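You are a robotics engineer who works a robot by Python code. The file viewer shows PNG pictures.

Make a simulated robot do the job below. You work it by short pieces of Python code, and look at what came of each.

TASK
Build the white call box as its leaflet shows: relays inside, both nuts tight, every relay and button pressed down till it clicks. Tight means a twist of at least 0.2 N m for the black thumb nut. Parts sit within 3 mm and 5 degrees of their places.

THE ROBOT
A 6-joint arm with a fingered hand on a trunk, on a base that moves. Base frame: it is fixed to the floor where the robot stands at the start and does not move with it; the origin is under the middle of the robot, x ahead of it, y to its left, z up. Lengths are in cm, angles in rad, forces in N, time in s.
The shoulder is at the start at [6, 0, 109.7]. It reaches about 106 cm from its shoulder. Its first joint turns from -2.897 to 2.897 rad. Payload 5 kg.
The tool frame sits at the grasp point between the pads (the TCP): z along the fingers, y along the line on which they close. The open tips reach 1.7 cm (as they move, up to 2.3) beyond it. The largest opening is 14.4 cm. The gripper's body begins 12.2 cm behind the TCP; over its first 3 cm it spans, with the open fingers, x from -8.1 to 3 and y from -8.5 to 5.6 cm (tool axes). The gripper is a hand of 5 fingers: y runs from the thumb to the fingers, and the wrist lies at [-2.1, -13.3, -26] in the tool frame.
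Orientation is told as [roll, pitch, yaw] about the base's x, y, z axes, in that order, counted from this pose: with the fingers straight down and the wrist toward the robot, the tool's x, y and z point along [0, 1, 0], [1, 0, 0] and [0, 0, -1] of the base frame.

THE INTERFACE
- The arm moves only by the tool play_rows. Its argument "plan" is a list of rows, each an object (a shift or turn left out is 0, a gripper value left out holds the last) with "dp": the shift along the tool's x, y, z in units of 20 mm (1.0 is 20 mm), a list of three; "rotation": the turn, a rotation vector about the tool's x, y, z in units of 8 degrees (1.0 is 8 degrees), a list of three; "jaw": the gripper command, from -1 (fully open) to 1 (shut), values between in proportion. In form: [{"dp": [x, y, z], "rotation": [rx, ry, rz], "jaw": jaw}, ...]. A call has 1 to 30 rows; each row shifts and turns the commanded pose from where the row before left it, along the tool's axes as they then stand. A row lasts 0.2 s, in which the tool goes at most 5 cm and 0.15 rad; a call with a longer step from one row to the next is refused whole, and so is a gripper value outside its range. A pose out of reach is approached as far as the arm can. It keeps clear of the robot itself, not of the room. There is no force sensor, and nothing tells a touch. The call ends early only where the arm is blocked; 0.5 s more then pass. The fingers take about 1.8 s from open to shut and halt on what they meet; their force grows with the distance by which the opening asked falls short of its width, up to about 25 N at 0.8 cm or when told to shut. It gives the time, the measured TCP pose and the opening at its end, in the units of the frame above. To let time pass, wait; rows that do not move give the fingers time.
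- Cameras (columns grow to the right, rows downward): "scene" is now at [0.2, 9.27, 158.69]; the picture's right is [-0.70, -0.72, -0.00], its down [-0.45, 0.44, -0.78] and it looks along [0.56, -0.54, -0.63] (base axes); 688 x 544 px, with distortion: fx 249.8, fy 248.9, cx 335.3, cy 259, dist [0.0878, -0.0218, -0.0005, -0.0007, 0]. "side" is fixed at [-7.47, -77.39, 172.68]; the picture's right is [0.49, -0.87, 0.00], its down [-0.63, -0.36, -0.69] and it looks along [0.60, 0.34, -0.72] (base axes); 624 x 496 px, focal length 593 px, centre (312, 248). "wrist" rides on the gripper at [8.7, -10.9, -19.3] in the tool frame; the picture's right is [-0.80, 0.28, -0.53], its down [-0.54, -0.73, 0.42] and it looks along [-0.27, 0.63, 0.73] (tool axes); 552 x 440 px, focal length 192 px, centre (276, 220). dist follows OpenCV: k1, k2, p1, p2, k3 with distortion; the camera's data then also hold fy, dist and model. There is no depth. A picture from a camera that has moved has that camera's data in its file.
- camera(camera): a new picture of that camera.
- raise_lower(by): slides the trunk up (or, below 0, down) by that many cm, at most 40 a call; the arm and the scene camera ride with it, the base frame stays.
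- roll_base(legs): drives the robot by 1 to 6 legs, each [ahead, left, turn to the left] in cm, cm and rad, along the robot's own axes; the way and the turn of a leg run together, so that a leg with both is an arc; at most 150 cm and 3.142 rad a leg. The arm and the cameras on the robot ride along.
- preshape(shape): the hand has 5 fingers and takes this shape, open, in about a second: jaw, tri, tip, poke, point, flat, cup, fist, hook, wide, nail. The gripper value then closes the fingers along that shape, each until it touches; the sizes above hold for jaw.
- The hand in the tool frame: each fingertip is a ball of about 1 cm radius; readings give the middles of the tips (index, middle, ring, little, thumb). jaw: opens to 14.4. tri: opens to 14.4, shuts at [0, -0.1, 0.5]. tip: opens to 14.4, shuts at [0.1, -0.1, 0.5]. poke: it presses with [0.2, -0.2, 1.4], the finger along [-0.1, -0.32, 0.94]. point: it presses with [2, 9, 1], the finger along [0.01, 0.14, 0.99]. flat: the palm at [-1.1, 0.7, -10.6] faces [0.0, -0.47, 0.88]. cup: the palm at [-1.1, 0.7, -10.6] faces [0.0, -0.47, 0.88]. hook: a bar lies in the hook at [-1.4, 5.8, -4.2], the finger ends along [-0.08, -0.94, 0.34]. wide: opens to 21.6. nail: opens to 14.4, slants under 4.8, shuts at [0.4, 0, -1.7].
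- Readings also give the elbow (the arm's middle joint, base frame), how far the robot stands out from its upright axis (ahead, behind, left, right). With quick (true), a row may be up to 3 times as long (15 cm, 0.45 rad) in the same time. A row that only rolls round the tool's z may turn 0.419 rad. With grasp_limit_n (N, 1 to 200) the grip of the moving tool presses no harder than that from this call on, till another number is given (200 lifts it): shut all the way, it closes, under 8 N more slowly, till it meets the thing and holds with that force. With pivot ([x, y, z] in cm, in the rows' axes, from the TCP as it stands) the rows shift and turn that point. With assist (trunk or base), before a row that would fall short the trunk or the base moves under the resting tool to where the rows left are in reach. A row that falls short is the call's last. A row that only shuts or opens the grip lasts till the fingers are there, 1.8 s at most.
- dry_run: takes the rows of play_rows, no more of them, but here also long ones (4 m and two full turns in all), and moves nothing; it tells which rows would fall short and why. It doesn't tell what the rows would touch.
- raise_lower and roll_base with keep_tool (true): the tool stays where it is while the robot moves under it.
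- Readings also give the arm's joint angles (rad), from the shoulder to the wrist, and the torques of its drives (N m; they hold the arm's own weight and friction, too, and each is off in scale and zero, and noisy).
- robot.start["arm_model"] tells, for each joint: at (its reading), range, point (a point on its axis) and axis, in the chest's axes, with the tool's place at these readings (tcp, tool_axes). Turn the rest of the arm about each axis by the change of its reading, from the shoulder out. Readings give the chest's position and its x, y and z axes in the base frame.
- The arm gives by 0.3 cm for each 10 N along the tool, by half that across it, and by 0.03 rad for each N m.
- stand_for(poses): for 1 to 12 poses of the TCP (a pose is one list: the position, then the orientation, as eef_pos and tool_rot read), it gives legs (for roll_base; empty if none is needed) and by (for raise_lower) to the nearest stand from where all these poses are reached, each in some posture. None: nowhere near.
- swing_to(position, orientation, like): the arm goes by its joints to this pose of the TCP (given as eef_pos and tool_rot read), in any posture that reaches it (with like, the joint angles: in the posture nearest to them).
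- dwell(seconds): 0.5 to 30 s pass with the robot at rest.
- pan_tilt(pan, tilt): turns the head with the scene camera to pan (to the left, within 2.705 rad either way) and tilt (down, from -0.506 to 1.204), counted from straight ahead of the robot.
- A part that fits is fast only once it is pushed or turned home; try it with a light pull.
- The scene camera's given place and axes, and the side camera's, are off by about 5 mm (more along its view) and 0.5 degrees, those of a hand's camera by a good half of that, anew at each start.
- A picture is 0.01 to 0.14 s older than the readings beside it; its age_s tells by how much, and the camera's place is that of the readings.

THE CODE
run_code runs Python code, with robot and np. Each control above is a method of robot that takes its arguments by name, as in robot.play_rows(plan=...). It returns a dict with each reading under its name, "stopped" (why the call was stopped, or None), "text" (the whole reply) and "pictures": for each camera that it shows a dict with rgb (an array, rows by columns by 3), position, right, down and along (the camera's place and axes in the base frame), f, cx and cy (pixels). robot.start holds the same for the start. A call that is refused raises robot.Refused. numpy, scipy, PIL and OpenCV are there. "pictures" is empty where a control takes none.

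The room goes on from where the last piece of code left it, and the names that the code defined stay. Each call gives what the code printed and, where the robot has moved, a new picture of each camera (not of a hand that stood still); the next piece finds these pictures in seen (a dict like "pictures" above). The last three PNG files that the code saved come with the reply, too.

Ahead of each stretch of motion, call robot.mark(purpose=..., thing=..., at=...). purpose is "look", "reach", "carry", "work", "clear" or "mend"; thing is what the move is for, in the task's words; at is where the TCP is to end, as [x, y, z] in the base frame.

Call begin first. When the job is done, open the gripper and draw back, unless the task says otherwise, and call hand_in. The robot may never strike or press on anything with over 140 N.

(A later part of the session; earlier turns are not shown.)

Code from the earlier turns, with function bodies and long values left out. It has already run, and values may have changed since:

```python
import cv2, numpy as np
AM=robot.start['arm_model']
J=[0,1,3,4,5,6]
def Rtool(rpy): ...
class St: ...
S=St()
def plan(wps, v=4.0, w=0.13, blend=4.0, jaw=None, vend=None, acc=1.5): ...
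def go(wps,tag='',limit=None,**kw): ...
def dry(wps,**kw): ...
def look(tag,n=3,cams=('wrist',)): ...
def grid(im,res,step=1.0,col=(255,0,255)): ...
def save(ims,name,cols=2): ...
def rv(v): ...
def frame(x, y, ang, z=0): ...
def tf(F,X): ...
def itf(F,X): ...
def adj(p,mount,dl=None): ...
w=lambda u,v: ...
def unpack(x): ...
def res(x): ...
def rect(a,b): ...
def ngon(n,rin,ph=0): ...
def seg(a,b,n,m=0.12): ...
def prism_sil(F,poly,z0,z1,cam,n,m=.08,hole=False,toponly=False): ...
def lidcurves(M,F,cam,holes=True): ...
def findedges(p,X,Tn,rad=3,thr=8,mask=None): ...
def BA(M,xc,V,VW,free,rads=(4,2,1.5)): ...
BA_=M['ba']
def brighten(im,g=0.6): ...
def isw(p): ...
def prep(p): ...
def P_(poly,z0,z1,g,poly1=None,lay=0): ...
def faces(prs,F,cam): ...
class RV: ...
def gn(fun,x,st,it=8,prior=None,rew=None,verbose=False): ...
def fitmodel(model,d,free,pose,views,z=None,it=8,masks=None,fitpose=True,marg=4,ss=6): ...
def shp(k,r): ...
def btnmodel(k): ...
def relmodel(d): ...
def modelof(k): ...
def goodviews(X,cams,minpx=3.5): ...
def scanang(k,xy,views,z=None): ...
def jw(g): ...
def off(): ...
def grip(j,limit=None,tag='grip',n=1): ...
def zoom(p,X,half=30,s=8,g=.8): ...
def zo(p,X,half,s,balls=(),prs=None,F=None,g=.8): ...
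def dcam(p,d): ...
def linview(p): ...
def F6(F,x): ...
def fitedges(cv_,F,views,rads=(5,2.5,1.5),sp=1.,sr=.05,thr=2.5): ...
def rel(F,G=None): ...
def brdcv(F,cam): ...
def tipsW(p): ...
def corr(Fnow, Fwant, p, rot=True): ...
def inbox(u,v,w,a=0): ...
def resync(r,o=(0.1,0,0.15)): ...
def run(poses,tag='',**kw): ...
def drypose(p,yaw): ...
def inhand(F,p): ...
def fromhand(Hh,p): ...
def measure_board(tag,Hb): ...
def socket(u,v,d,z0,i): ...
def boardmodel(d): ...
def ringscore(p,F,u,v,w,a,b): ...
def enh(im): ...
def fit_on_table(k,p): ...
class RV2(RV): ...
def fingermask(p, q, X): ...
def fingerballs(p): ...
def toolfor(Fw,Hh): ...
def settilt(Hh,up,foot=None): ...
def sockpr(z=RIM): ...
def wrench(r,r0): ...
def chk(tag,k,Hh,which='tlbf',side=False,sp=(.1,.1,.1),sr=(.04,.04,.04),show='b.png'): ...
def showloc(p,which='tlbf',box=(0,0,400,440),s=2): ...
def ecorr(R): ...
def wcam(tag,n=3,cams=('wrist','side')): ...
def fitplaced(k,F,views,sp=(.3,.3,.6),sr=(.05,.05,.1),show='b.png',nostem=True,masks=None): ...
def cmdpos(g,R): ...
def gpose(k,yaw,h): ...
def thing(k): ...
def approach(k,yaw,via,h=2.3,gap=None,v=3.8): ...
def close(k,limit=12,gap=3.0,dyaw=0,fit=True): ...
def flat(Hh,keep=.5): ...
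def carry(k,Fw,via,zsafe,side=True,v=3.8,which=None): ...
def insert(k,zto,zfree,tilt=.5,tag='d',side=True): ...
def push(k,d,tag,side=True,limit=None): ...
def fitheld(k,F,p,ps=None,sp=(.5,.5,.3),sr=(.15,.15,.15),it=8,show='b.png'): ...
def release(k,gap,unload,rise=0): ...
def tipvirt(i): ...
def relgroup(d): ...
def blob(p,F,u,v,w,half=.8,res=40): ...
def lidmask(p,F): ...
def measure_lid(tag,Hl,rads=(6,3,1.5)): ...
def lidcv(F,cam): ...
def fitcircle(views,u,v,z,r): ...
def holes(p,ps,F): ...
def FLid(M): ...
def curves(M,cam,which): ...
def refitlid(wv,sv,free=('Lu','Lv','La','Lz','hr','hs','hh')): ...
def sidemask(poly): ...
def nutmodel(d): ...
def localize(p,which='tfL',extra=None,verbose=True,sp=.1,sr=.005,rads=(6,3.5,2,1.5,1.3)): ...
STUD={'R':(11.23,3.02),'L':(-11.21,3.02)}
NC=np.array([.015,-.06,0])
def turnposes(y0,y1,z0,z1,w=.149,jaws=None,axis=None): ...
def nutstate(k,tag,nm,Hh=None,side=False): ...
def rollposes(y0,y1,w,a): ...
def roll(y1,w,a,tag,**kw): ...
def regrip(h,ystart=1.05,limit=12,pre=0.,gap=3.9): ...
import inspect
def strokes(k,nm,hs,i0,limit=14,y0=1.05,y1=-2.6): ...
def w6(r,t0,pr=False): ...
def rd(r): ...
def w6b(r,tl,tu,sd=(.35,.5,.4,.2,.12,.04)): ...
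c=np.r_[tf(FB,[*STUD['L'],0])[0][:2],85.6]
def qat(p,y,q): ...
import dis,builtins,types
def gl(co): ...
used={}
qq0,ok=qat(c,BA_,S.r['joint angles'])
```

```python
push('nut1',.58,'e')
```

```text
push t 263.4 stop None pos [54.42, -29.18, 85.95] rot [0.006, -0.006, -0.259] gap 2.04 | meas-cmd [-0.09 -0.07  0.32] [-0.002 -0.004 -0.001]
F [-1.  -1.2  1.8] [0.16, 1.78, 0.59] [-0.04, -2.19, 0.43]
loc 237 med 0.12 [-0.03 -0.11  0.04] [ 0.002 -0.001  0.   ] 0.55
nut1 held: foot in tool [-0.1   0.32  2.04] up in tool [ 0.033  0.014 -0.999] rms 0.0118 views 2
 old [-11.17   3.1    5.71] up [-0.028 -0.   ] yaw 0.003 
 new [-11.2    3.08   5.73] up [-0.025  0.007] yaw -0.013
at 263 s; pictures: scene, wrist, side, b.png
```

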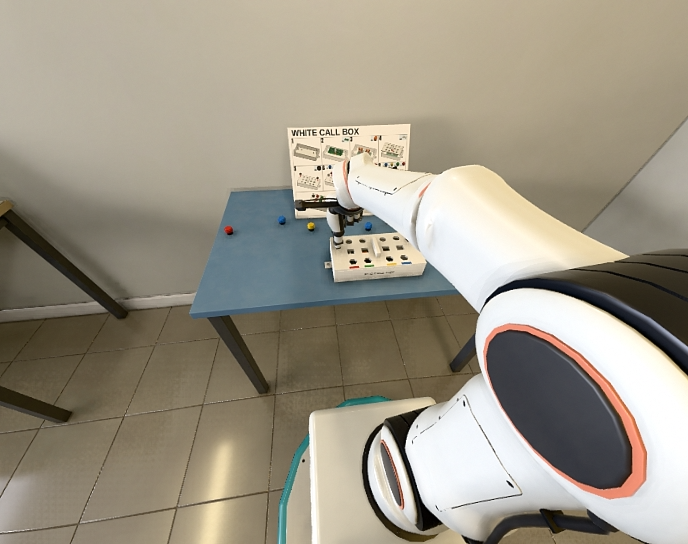

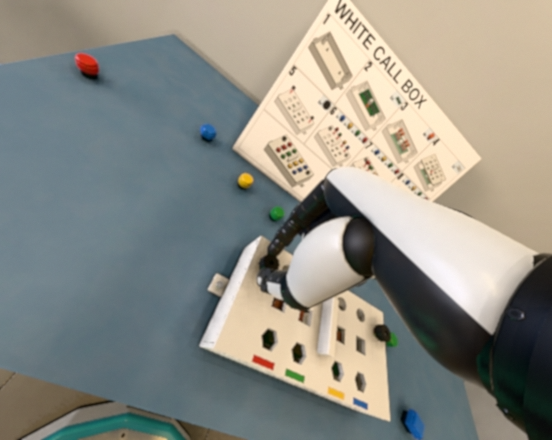

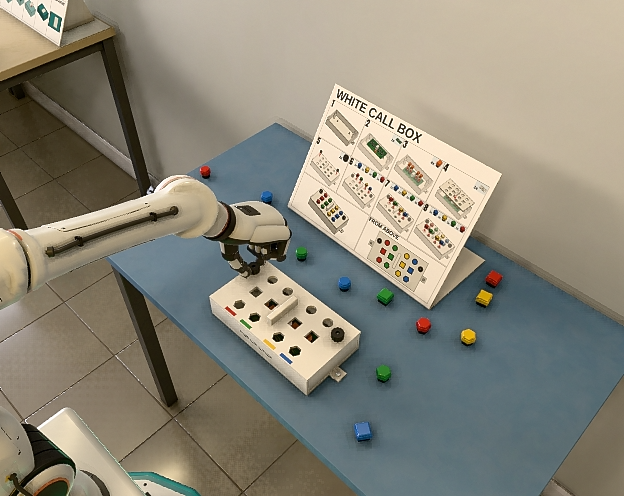

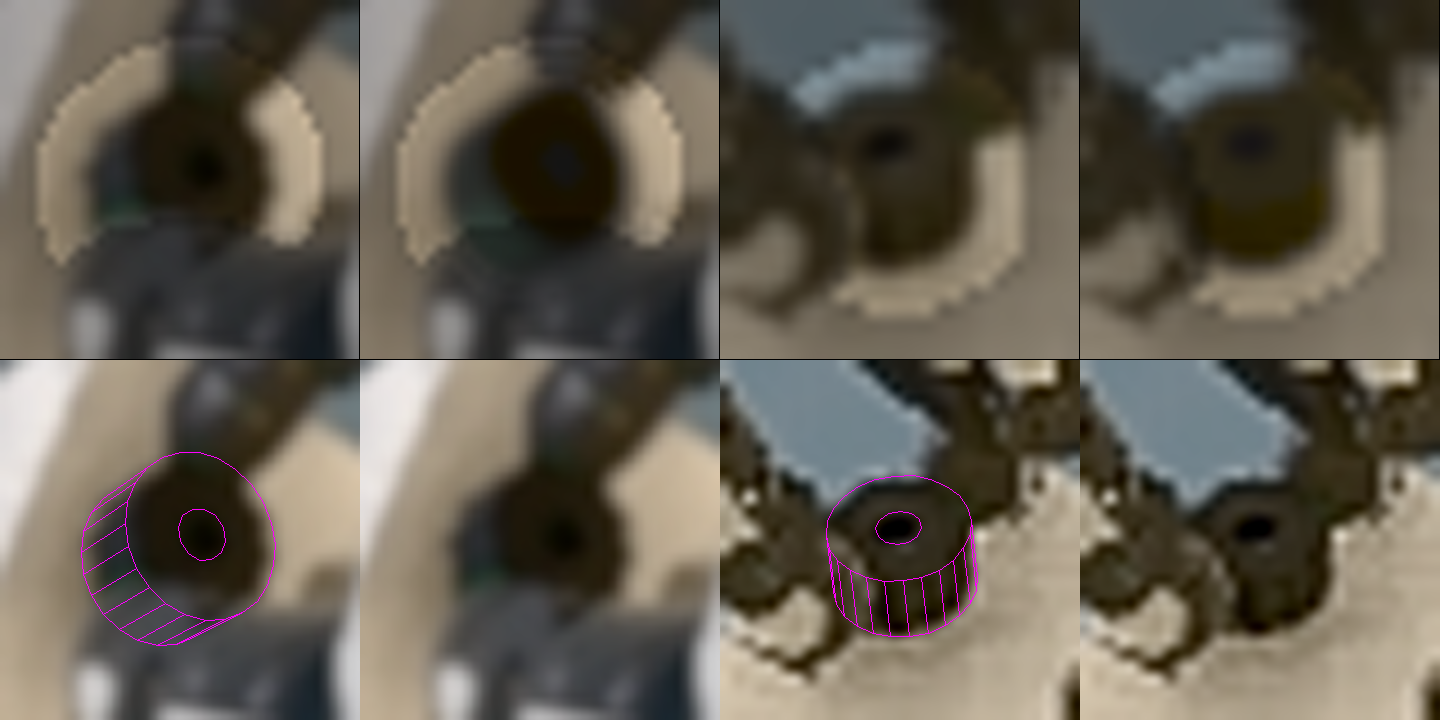

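```python
AXIS=(S.p+S.R@(NC+[0,0,1.]))[:2];print(AXIS,S.p)
robot.mark(purpose='work',thing='black thumb nut',at=[float(AXIS[0]),float(AXIS[1]),85.6]);S.bad=False
z=S.p[2]-.08
r=run(turnposes(BA_,-2.7,z,z-.05),'screw');S.yaw=-2.7;rd(r)
p,L=nutstate('nut1','nut1s1','L')
```

```text
[ 54.461 -29.074] [ 54.511 -29.11   85.632]
screw t 267.4 stop None pos [54.34, -29.15, 85.85] rot [0.008, -0.004, -2.703] gap 1.53 | meas-cmd [-0.06 -0.06  0.35] [-0.009  0.    -0.003]
   tips [0.14, 1.85, 0.56] [0.05, -2.05, 0.48] lag -0.003 [0.31, -30.68, -0.6, -7.37, -0.32, 0.3, -0.62]
loc 204 med 0.12 [-0.01  0.13  0.07] [-0.001 -0.002  0.001] 0.65
pinch axis at [-11.3    3.06   5.63] tool yaw -2.70 tips [0.14, 1.85, 0.56] [0.05, -2.05, 0.48]
nut z [5.75, 5.51]
at 267 s; pictures: scene, wrist, side, a.png
```

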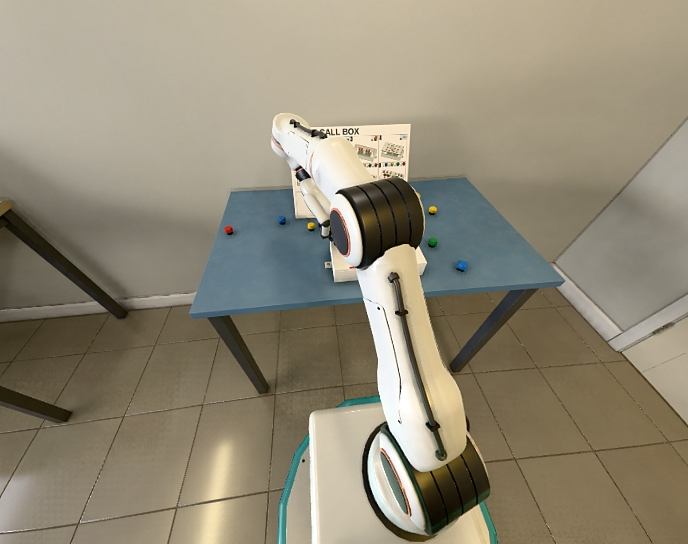

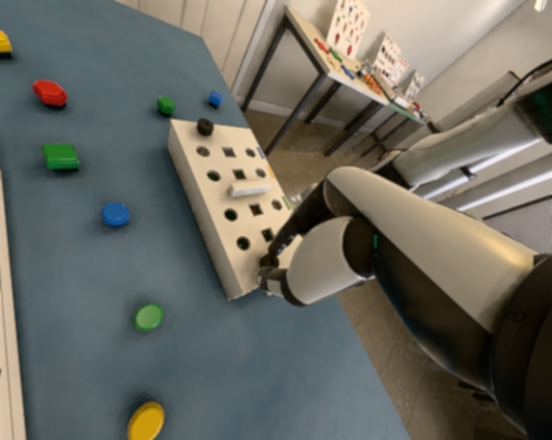

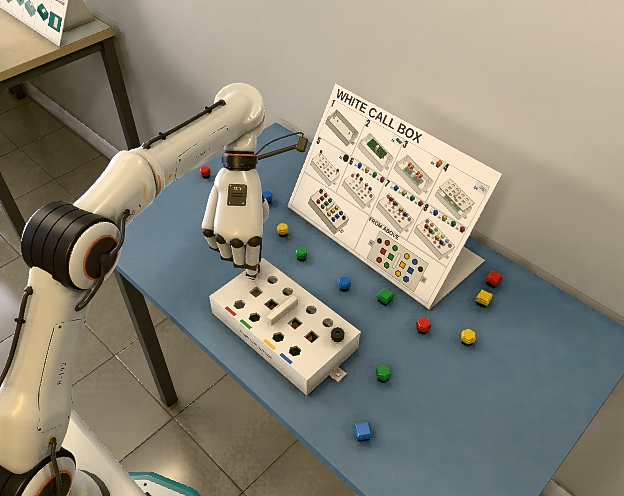

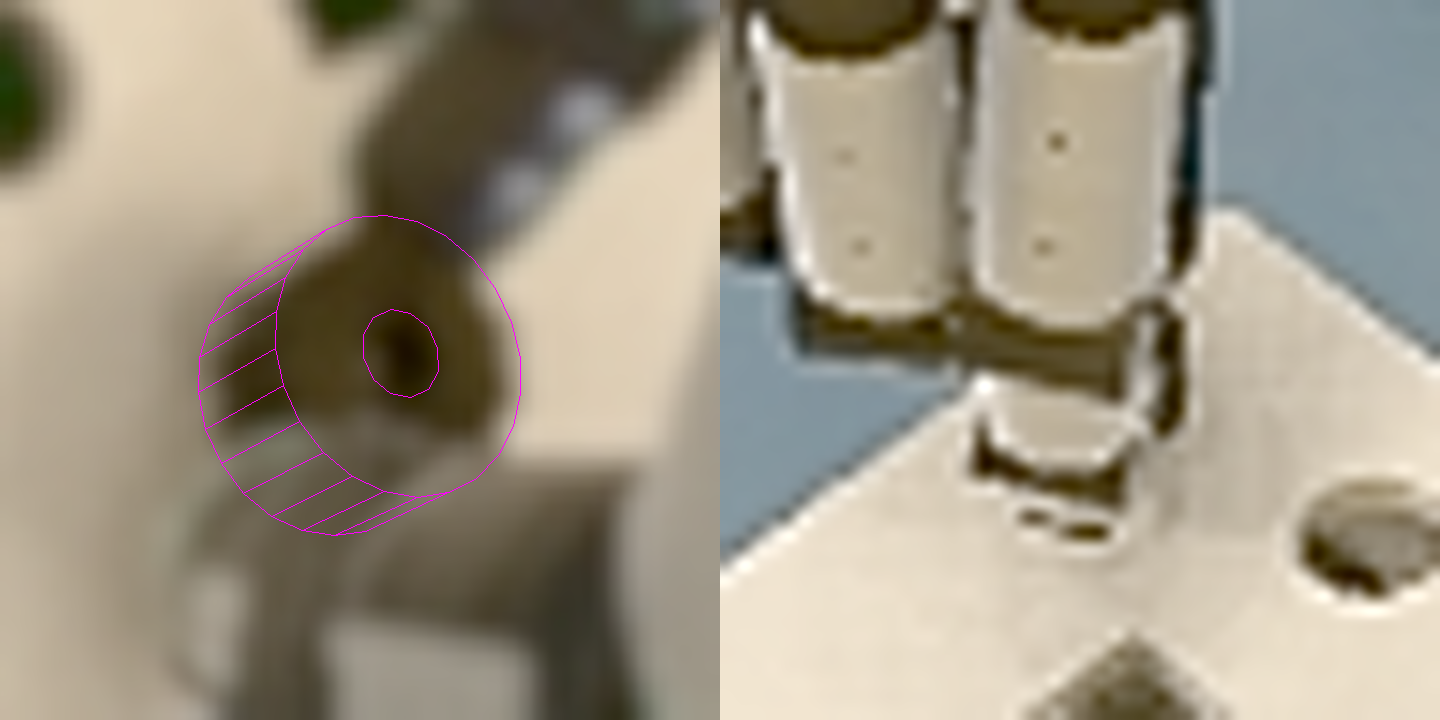

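```python
strokes('nut1','L',[7.45,7.38,7.3],2,y0=1.7,y1=-2.7)
```

```text
open t 269.2 stop None pos [54.48, -29.1, 85.71] rot [0.001, -0.003, -2.702] gap 3.85 | meas-cmd [ 0.02 -0.03  0.21] [-0.002  0.002 -0.002]
back t 273.3 stop None pos [54.65, -29.14, 85.77] rot [-0.004, 0.002, 1.697] gap 3.82 | meas-cmd [ 0.19 -0.07  0.27] [-0.001 -0.004 -0.003]
grip t 274.8 stop None pos [54.6, -29.12, 85.77] rot [0.0, 0.001, 1.696] gap 1.89 | meas-cmd [ 0.14 -0.05  0.27] [-0.001 -0.    -0.004]
  tips [0.14, 1.92, 0.69] [-0.01, -2.18, 0.45]
screw t 279.8 stop None pos [54.39, -29.02, 85.62] rot [0.0, -0.003, -2.704] gap 1.81 | meas-cmd [-0.07  0.05  0.12] [-0.001  0.003 -0.004]
[1.93, -32.23, -0.74, -9.21, -2.26, -0.78, -0.3] open [  1.16 -31.98  -0.43  -7.74  -1.2    0.26  -0.5 ] shear 0.01
loc 197 med 0.10 [0.   0.12 0.01] [-0.002 -0.001  0.005] 0.66
pinch axis at [-11.43   3.01   5.33] tool yaw -2.70 tips [0.18, 1.9, 0.56] [0.02, -1.96, 0.36]
nut z [5.65, 5.49]
open t 281.5 stop None pos [54.46, -29.15, 85.55] rot [0.001, 0.0, -2.699] gap 4.19 | meas-cmd [-0.   -0.08  0.12] [-0.001 -0.     0.001]
back t 285.7 stop None pos [54.43, -29.1, 85.58] rot [-0.003, 0.0, 1.701] gap 4.17 | meas-cmd [-0.03 -0.03  0.15] [ 0.    -0.003  0.001]
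grip t 287.2 stop None pos [54.42, -29.13, 85.54] rot [-0.001, 0.001, 1.698] gap 2.2 | meas-cmd [-0.04 -0.06  0.11] [-0.001 -0.001 -0.002]
  tips [0.07, 1.98, 0.56] [-0.03, -2.11, 0.42]
screw t 292.3 stop None pos [54.41, -28.96, 85.58] rot [0.004, -0.007, -2.703] gap 1.97 | meas-cmd [-0.05  0.11  0.15] [-0.007  0.005 -0.003]
[2.34, -32.36, -0.47, -8.66, -1.61, -0.34, -0.37] open [  0.03 -32.36  -0.05  -7.82  -1.29   0.35  -0.52] shear 0.12
loc 199 med 0.10 [-0.07  0.07  0.02] [-0.    -0.003  0.003] 0.65
pinch axis at [-11.43   3.09   5.34] tool yaw -2.70 tips [0.17, 2.0, 0.63] [-0.05, -2.04, 0.42]
nut z [5.58, 5.5]
open t 293.9 stop None pos [54.47, -29.14, 85.62] rot [0.001, -0.007, -2.7] gap 3.99 | meas-cmd [ 0.01 -0.07  0.27] [-0.004  0.006  0.   ]
back t 298.0 stop None pos [54.45, -29.09, 85.59] rot [-0.008, -0.002, 1.705] gap 4.0 | meas-cmd [-0.01 -0.02  0.24] [ 0.003 -0.008  0.005]
grip t 299.3 stop None pos [54.33, -29.05, 85.61] rot [-0.003, -0.003, 1.701] gap 1.91 | meas-cmd [-0.13  0.02  0.26] [ 0.003 -0.003  0.001]
  tips [0.09, 1.94, 0.6] [0.04, -2.07, 0.38]
screw t 304.4 stop None pos [54.3, -29.08, 85.58] rot [-0.003, -0.004, -2.704] gap 1.83 | meas-cmd [-0.16 -0.01  0.23] [ 0.001  0.005 -0.004]
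[0.76, -33.4, -0.14, -9.79, -2.0, -0.48, -0.19] open [  0.83 -31.83  -0.29  -7.94  -1.34   0.29  -0.46] shear 0.13
loc 197 med 0.13 [ 0.04  0.18 -0.02] [-0.002 -0.003 -0.   ] 0.64
pinch axis at [-11.37   3.05   5.2 ] tool yaw -2.70 tips [0.09, 1.94, 0.6] [-0.09, -2.01, 0.39]
nut z [5.52, 5.24]
at 304 s; pictures: scene, wrist, side, a.png
```

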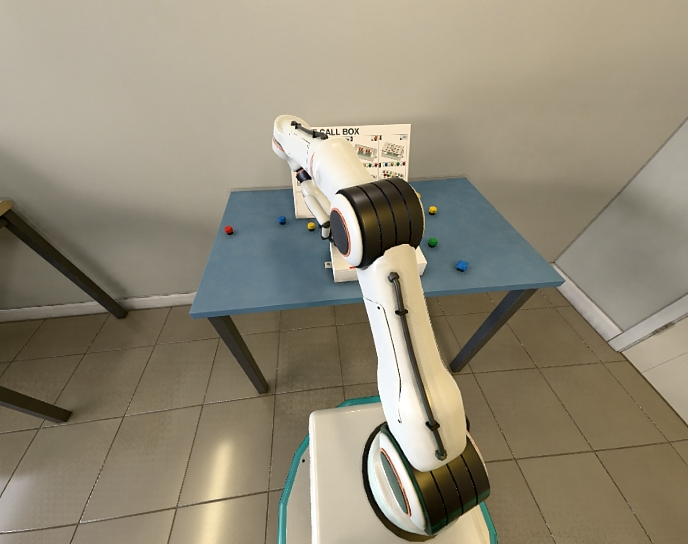

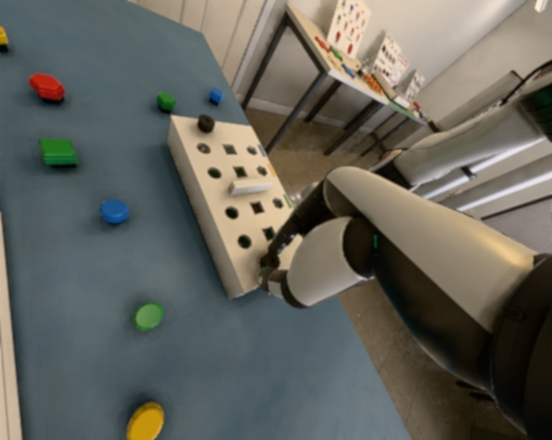

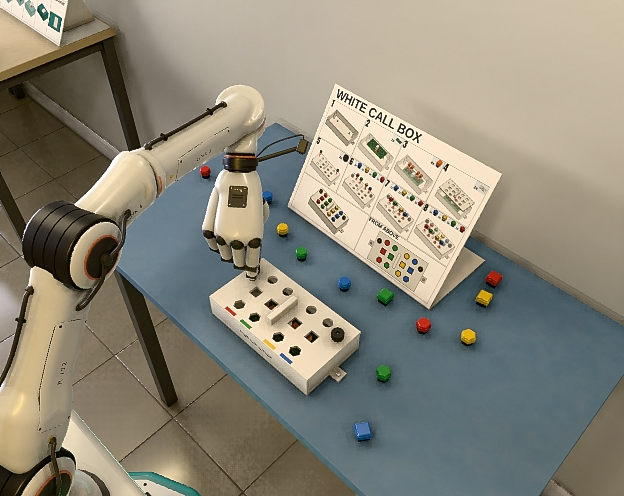

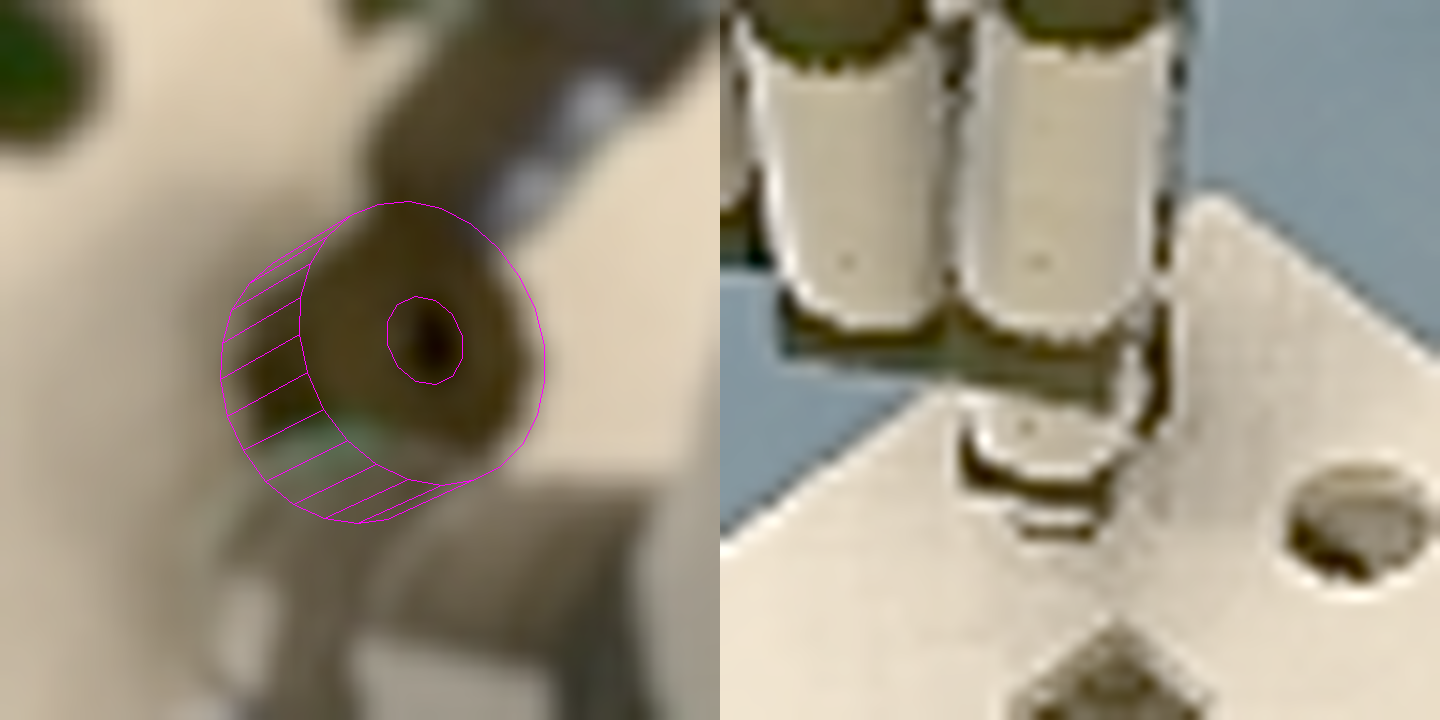

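```python
strokes('nut1','L',[7.25,7.22],5,y0=1.7,y1=-2.7)
```

```text
open t 306.0 stop None pos [54.45, -29.09, 85.51] rot [0.002, 0.002, -2.701] gap 4.14 | meas-cmd [-0.01 -0.02  0.21] [-0.001 -0.003 -0.001]
back t 310.2 stop None pos [54.5, -29.11, 85.52] rot [-0.003, 0.004, 1.7] gap 4.14 | meas-cmd [ 0.04 -0.04  0.22] [-0.004 -0.003  0.   ]
grip t 312.1 stop None pos [54.41, -28.94, 85.53] rot [0.003, 0.003, 1.695] gap 1.99 | meas-cmd [-0.05  0.13  0.23] [-0.003  0.003 -0.005]
  tips [0.13, 1.89, 0.64] [0.09, -2.05, 0.4]
screw t 317.2 stop None pos [54.28, -29.1, 85.58] rot [0.003, -0.001, -2.7] gap 2.22 | meas-cmd [-0.18 -0.03  0.28] [-0.003 -0.     0.   ]
[1.14, -32.29, 0.03, -9.25, -2.04, -0.56, -0.48] open [  0.06 -32.54  -0.68  -7.86  -1.22   0.4   -0.52] shear -0.03
loc 199 med 0.13 [-0.01  0.24 -0.06] [-0.002 -0.003  0.002] 0.65
pinch axis at [-11.4    2.97   5.15] tool yaw -2.70 tips [0.1, 1.83, 0.48] [0.09, -1.99, 0.25]
nut z [5.47, 5.19]
open t 318.8 stop None pos [54.49, -29.15, 85.44] rot [0.003, 0.001, -2.7] gap 3.9 | meas-cmd [ 0.03 -0.08  0.17] [-0.002 -0.002 -0.   ]
back t 323.0 stop None pos [54.54, -29.17, 85.49] rot [-0.002, 0.001, 1.695] gap 3.9 | meas-cmd [ 0.08 -0.1   0.22] [-0.001 -0.002 -0.005]
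grip t 324.5 stop None pos [54.52, -29.27, 85.48] rot [-0.001, 0.0, 1.694] gap 1.87 | meas-cmd [ 0.06 -0.2   0.21] [ 0.    -0.001 -0.006]
  tips [0.16, 2.08, 0.56] [0.0, -2.02, 0.35]
screw t 329.6 stop None pos [54.34, -29.04, 85.42] rot [0.002, -0.005, -2.699] gap 1.63 | meas-cmd [-0.12  0.03  0.15] [-0.004  0.004  0.001]
[2.63, -31.77, -0.3, -9.18, -2.29, -0.46, -0.37] open [  0.53 -32.17  -0.7   -7.77  -1.17   0.37  -0.43] shear 0.00
loc 198 med 0.12 [ 0.    0.14 -0.09] [-0.002 -0.003  0.002] 0.65
pinch axis at [-11.45   3.03   5.21] tool yaw -2.70 tips [0.16, 2.08, 0.56] [0.0, -2.02, 0.35]
nut z [5.45, 5.37]
at 330 s; pictures: scene, wrist, side, a.png
```

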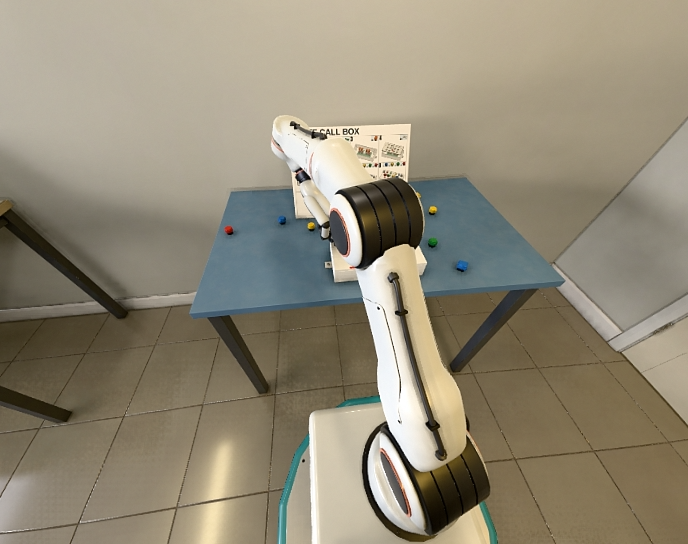

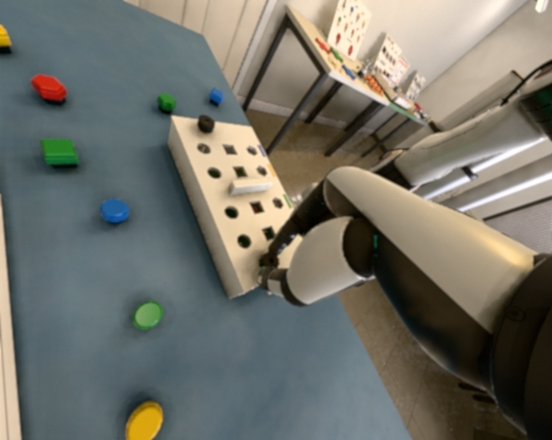

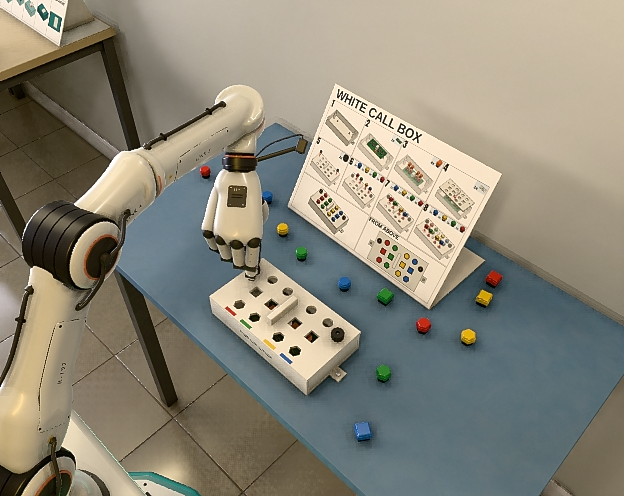

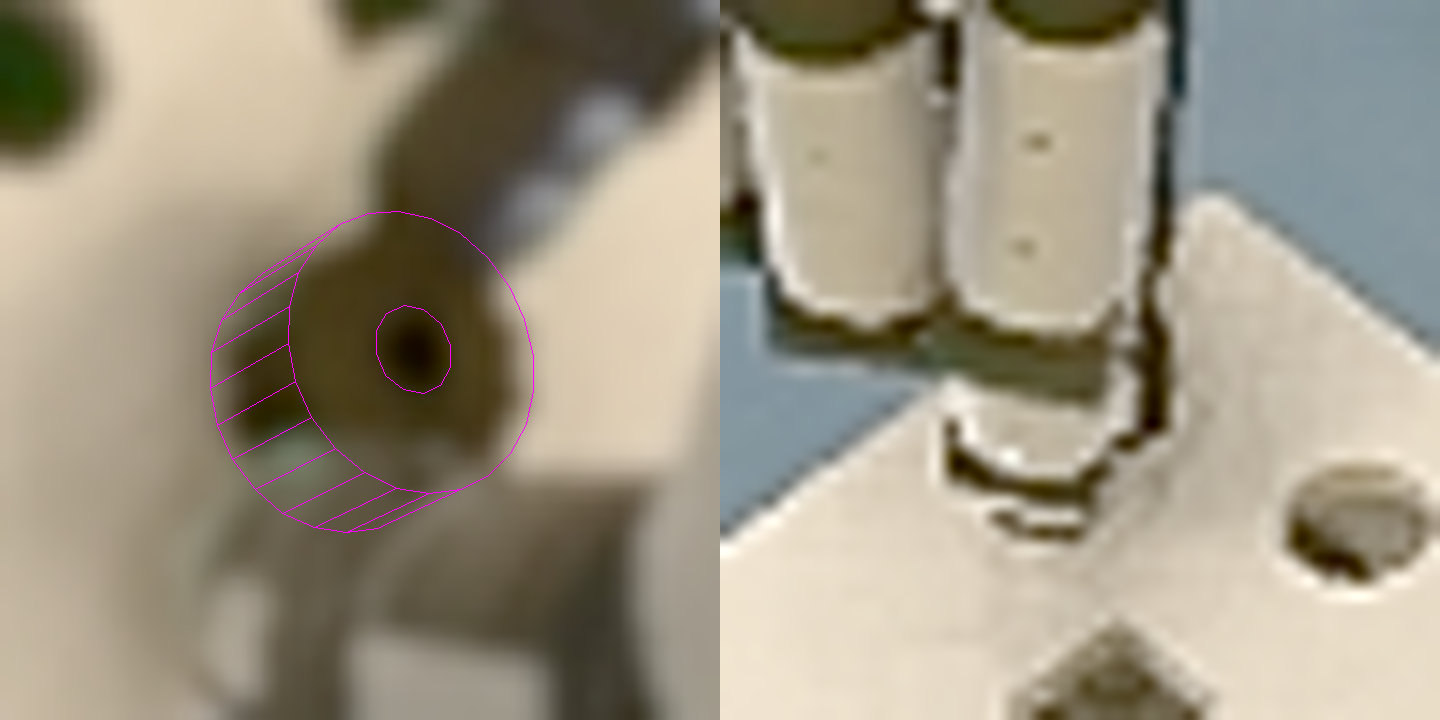

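```python
regrip(7.22,ystart=1.7,limit=200);f0=np.array(S.r['fingertips'])
def load(r):
    f=np.array(r['fingertips']);return f[0,0]-f[4,0]-.1,(f[0,0]+f[4,0])/2-.05,(r['tool_rot'][2]-S.yaw+np.pi)%(2*np.pi)-np.pi
for y in [0.2,-.35,-.85,-1.35,-1.8,-2.25,-2.7]:
    rl=roll(y,.2,.1,'screw');rd(rl);sh,cm,lag=load(rl);print('   shear %.2f common %.2f lag %.3f'%(sh,cm,lag))
    if S.bad or sh>.33 or abs(cm)>.25: break
```

```text
open t 331.5 stop None pos [54.36, -29.11, 85.52] rot [0.002, -0.005, -2.697] gap 3.69 | meas-cmd [-0.1  -0.04  0.25] [-0.004  0.004  0.003]
back t 335.6 stop None pos [54.49, -29.08, 85.5] rot [-0.007, -0.001, 1.704] gap 3.69 | meas-cmd [ 0.03 -0.01  0.23] [ 0.002 -0.007  0.004]
grip t 337.3 stop None pos [54.51, -29.11, 85.39] rot [-0.001, -0.004, 1.701] gap 2.1 | meas-cmd [ 0.05 -0.04  0.12] [ 0.004 -0.     0.001]
  tips [0.13, 1.84, 0.46] [0.02, -2.0, 0.37]
screw t 339.5 stop None pos [54.34, -29.27, 85.42] rot [0.0, 0.002, 0.199] gap 2.09 | meas-cmd [-0.12 -0.2   0.15] [-0.     0.002 -0.001]
   tips [0.13, 1.84, 0.46] [0.02, -2.0, 0.37] lag -0.001 [-1.14, -22.49, -0.77, -11.81, 1.9, -1.07, -0.36]
   shear 0.01 common 0.02 lag -0.001
screw t 340.8 stop None pos [54.32, -29.22, 85.42] rot [0.0, -0.001, -0.351] gap 2.09 | meas-cmd [-0.14 -0.15  0.15] [-0.    -0.001 -0.001]
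   tips [0.13, 1.84, 0.46] [-0.22, -2.0, 0.43] lag -0.001 [-0.19, -20.37, -0.1, -12.72, -0.5, -2.33, -0.11]
   shear 0.25 common -0.10 lag -0.001
screw t 342.5 stop None pos [54.31, -29.08, 85.49] rot [-0.003, -0.006, -0.846] gap 2.01 | meas-cmd [-0.15 -0.01  0.22] [-0.006 -0.002  0.004]
   tips [0.13, 1.84, 0.46] [-0.49, -1.99, 0.22] lag 0.004 [-0.5, -23.7, -0.33, -12.06, -2.17, -1.41, -0.25]
   shear 0.52 common -0.23 lag 0.004
at 343 s; pictures: scene, wrist, side
```

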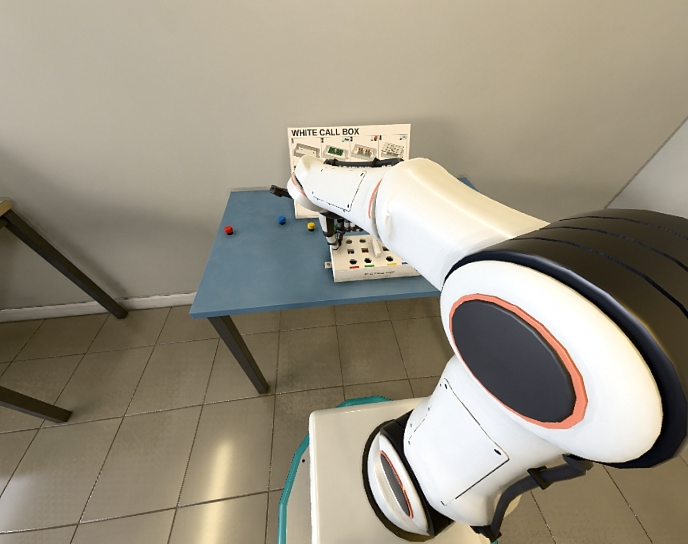

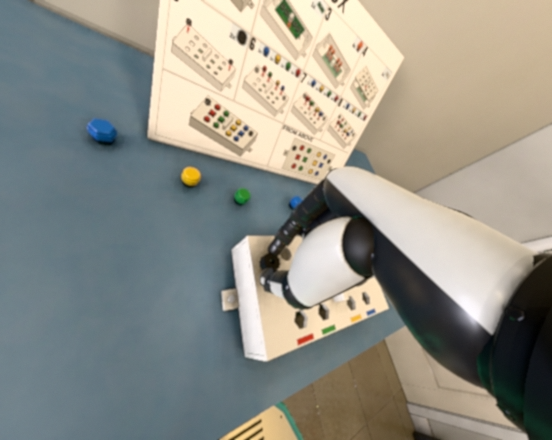

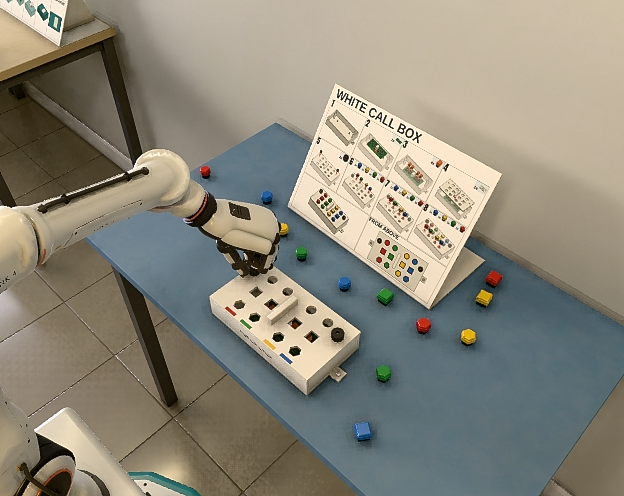

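```python
rl=roll(-1.2,.12,.1,'tighten');rd(rl);print(load(rl));TL=[rl['joint torques']]
r=robot.dwell(seconds=.5);rd(r);TL.append(r['joint torques'])
p,L=nutstate('nut1','nut1t','L')
```

```text
tighten t 343.8 stop None pos [54.36, -29.07, 85.52] rot [0.001, -0.002, -1.192] gap 2.1 | meas-cmd [-0.1   0.    0.25] [-0.001 -0.002  0.008]
   tips [0.13, 1.84, 0.46] [-0.2, -2.02, 0.43] lag 0.008 [0.07, -26.38, 0.4, -11.32, -2.58, -0.47, -0.32]
(np.float64(0.23), np.float64(-0.085), 0.008000000000000007)
   tips [0.13, 1.84, 0.46] [-0.2, -2.02, 0.43] lag 0.008 [-1.45, -26.77, -0.7, -11.65, -2.57, -0.5, -0.19]
loc 116 med 0.09 [-0.12 -0.09 -0.04] [ 0.003 -0.006  0.001] 0.56
pinch axis at [-11.24   2.95   5.16] tool yaw -1.19 tips [0.13, 1.84, 0.46] [-0.2, -2.02, 0.43]
nut z [5.44, 5.16]
at 344 s; pictures: scene, wrist, side, a.png
```

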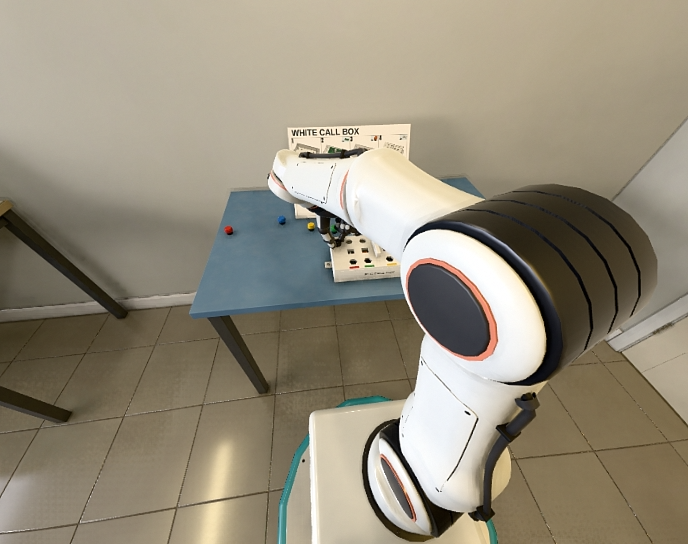

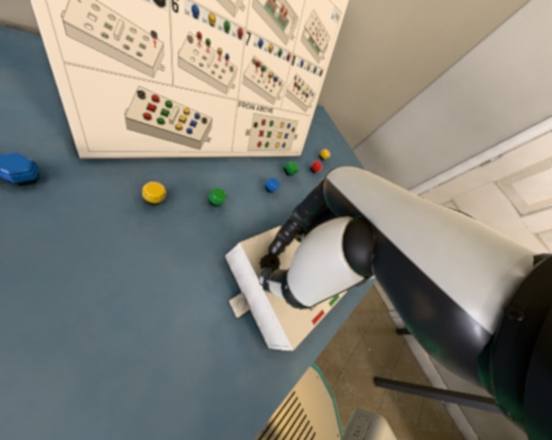

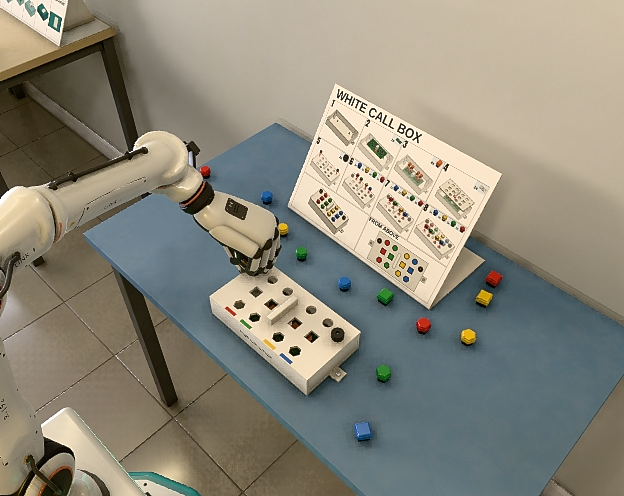

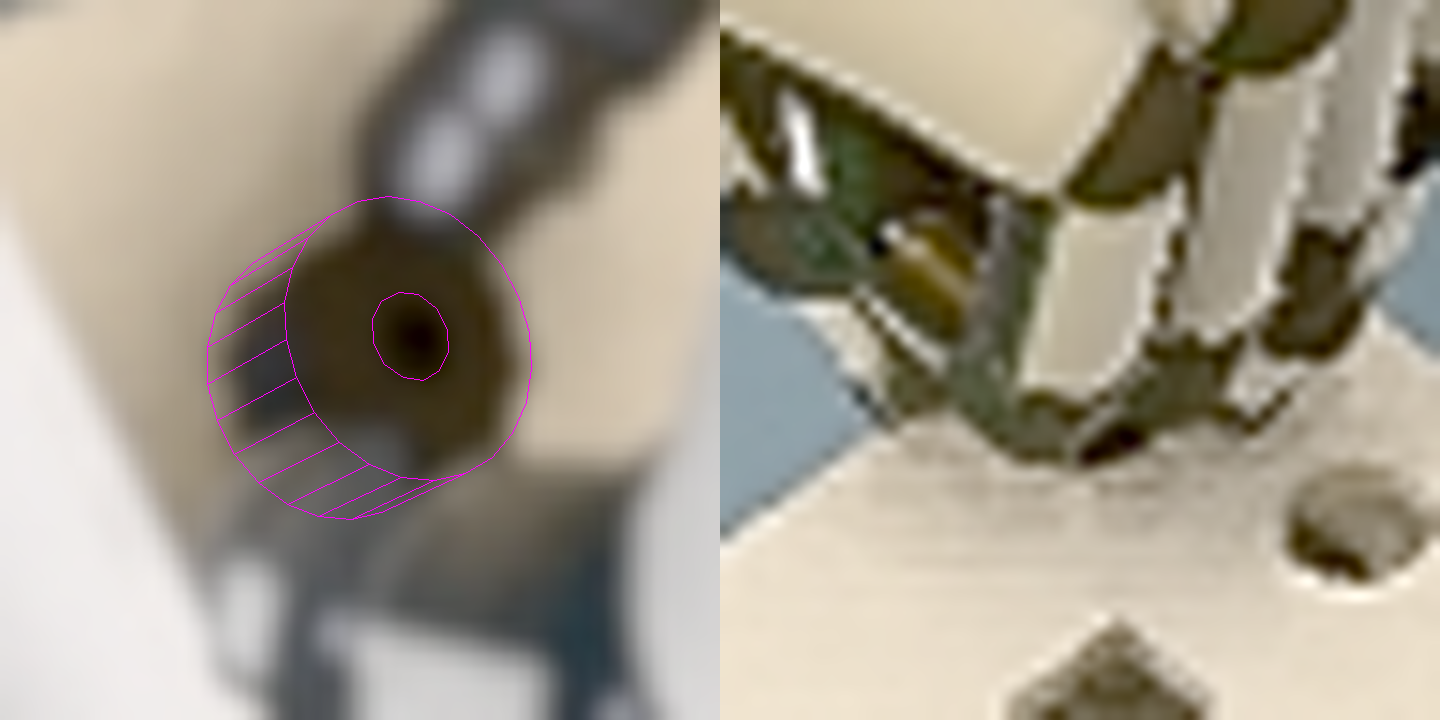

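```python
rl=roll(-1.65,.12,.1,'tighten');rd(rl);print(load(rl));TL=[rl['joint torques']]
r=robot.dwell(seconds=.5);rd(r);TL.append(r['joint torques'])
```

```text
tighten t 345.9 stop None pos [54.84, -29.13, 85.44] rot [0.002, 0.001, -1.644] gap 1.96 | meas-cmd [ 0.38 -0.06  0.17] [ 0.001 -0.002  0.006]
   tips [0.06, 1.77, 0.51] [1.18, -1.22, 0.23] lag 0.006 [-0.79, -28.33, -0.75, -8.32, -1.82, 1.29, -0.74]
(np.float64(-1.22), np.float64(0.57), 0.006000000000000227)
   tips [0.11, 1.82, 0.58] [1.18, -1.22, 0.23] lag 0.004 [-0.97, -28.14, -0.94, -8.66, -1.85, 1.14, -0.81]
at 346 s; pictures: scene, wrist, side
```

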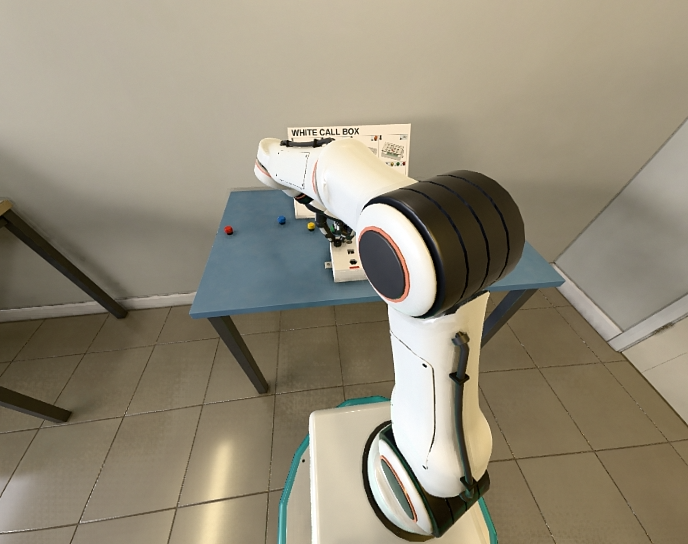

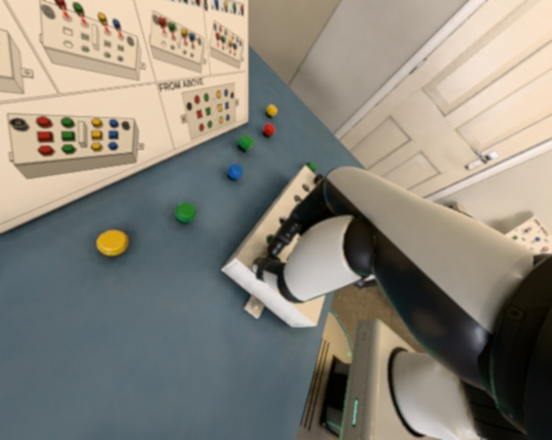

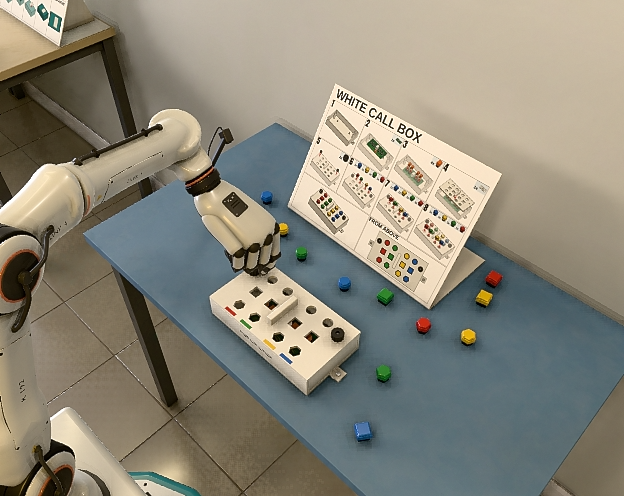

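```python
run([(S.p,S.R,jw(4.0))],'open');roll(-1.2,.3,.12,'back')
run([(S.p,S.R,1)],'grip',grasp_limit_n=200);rd(S.r)
rl=roll(-1.68,.12,.1,'tighten');rd(rl);TL=[rl['joint torques']]
r=robot.dwell(seconds=.5);rd(r);TL.append(r['joint torques'])
robot.mark(purpose='clear',thing='black thumb nut',at=list(map(float,S.p)))
r=run([(S.p,S.R,jw(4.0))],'open');TU=[r['joint torques']];rd(r)
r=robot.dwell(seconds=.5);TU.append(r['joint torques']);rd(r)
for t in TL: print(w6b(rl,t,np.mean(TU,0)))
p,L=nutstate('nut1','nut1u','L')
```

```text
open t 348.5 stop None pos [54.49, -29.17, 85.51] rot [-0.003, 0.002, -1.648] gap 4.01 | meas-cmd [ 0.03 -0.1   0.24] [0.002 0.003 0.002]
back t 349.5 stop None pos [54.34, -29.11, 85.53] rot [-0.004, 0.003, -1.195] gap 4.01 | meas-cmd [-0.12 -0.04  0.26] [0.001 0.005 0.005]
grip t 350.8 stop None pos [54.38, -29.14, 85.5] rot [-0.002, 0.0, -1.198] gap 2.16 | meas-cmd [-0.08 -0.07  0.23] [-0.001  0.002  0.002]
   tips [-0.01, 1.93, 0.59] [0.11, -2.09, 0.38] lag 0.002 [-0.44, -23.06, 0.33, -9.93, -2.15, -0.33, -0.61]
tighten t 352.4 stop None pos [54.6, -29.17, 85.49] rot [0.0, -0.005, -1.671] gap 1.77 | meas-cmd [ 0.14 -0.1   0.22] [-0.005  0.001  0.009]
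   tips [0.08, 1.84, 0.53] [-0.6, -2.0, 0.21] lag 0.009 [0.1, -26.81, -0.71, -7.85, -1.83, 1.13, -0.52]
   tips [0.42, 1.8, 0.56] [-0.41, -2.01, 0.41] lag 0.008 [0.18, -25.64, -0.85, -9.19, -2.41, -0.03, -0.37]
open t 354.4 stop None pos [54.44, -29.24, 85.53] rot [-0.002, -0.004, -1.676] gap 4.15 | meas-cmd [-0.02 -0.17  0.26] [-0.004  0.002  0.004]
   tips [0.12, 2.99, 0.55] [-0.11, -3.13, 0.4] lag 0.004 [-0.5, -26.22, -0.76, -9.04, -2.56, 0.04, -0.5]
   tips [-0.04, 3.16, 0.62] [-0.11, -3.13, 0.4] lag 0.004 [0.04, -27.32, -1.53, -8.77, -2.45, -0.03, -0.5]
(array([ 0.33, -0.04,  1.05,  0.67,  1.12, -0.02]), array([ 4. , -0.7, -0.3]), array([-0.02, -0.01,  0.24]), np.float64(0.06), array([ 0.21,  0.03, -0.21,  0.13, -0.  , -0.  ]))
(array([ 0.41,  1.13, -0.29,  0.09, -0.04,  0.13]), array([-1. ,  0.4,  1.4]), array([-0.01, -0.02,  0.14]), np.float64(0.06), array([ 0.14,  0.44, -0.48,  0.04,  0.04, -0.01]))
loc 138 med 0.10 [ 0.01 -0.02 -0.13] [ 0.003 -0.003 -0.003] 0.65
pinch axis at [-11.16   3.11   5.14] tool yaw -1.68 tips [0.12, 2.99, 0.55] [-0.11, -3.13, 0.4]
nut z [5.34, 4.9]
at 355 s; pictures: scene, wrist, side, a.png
```

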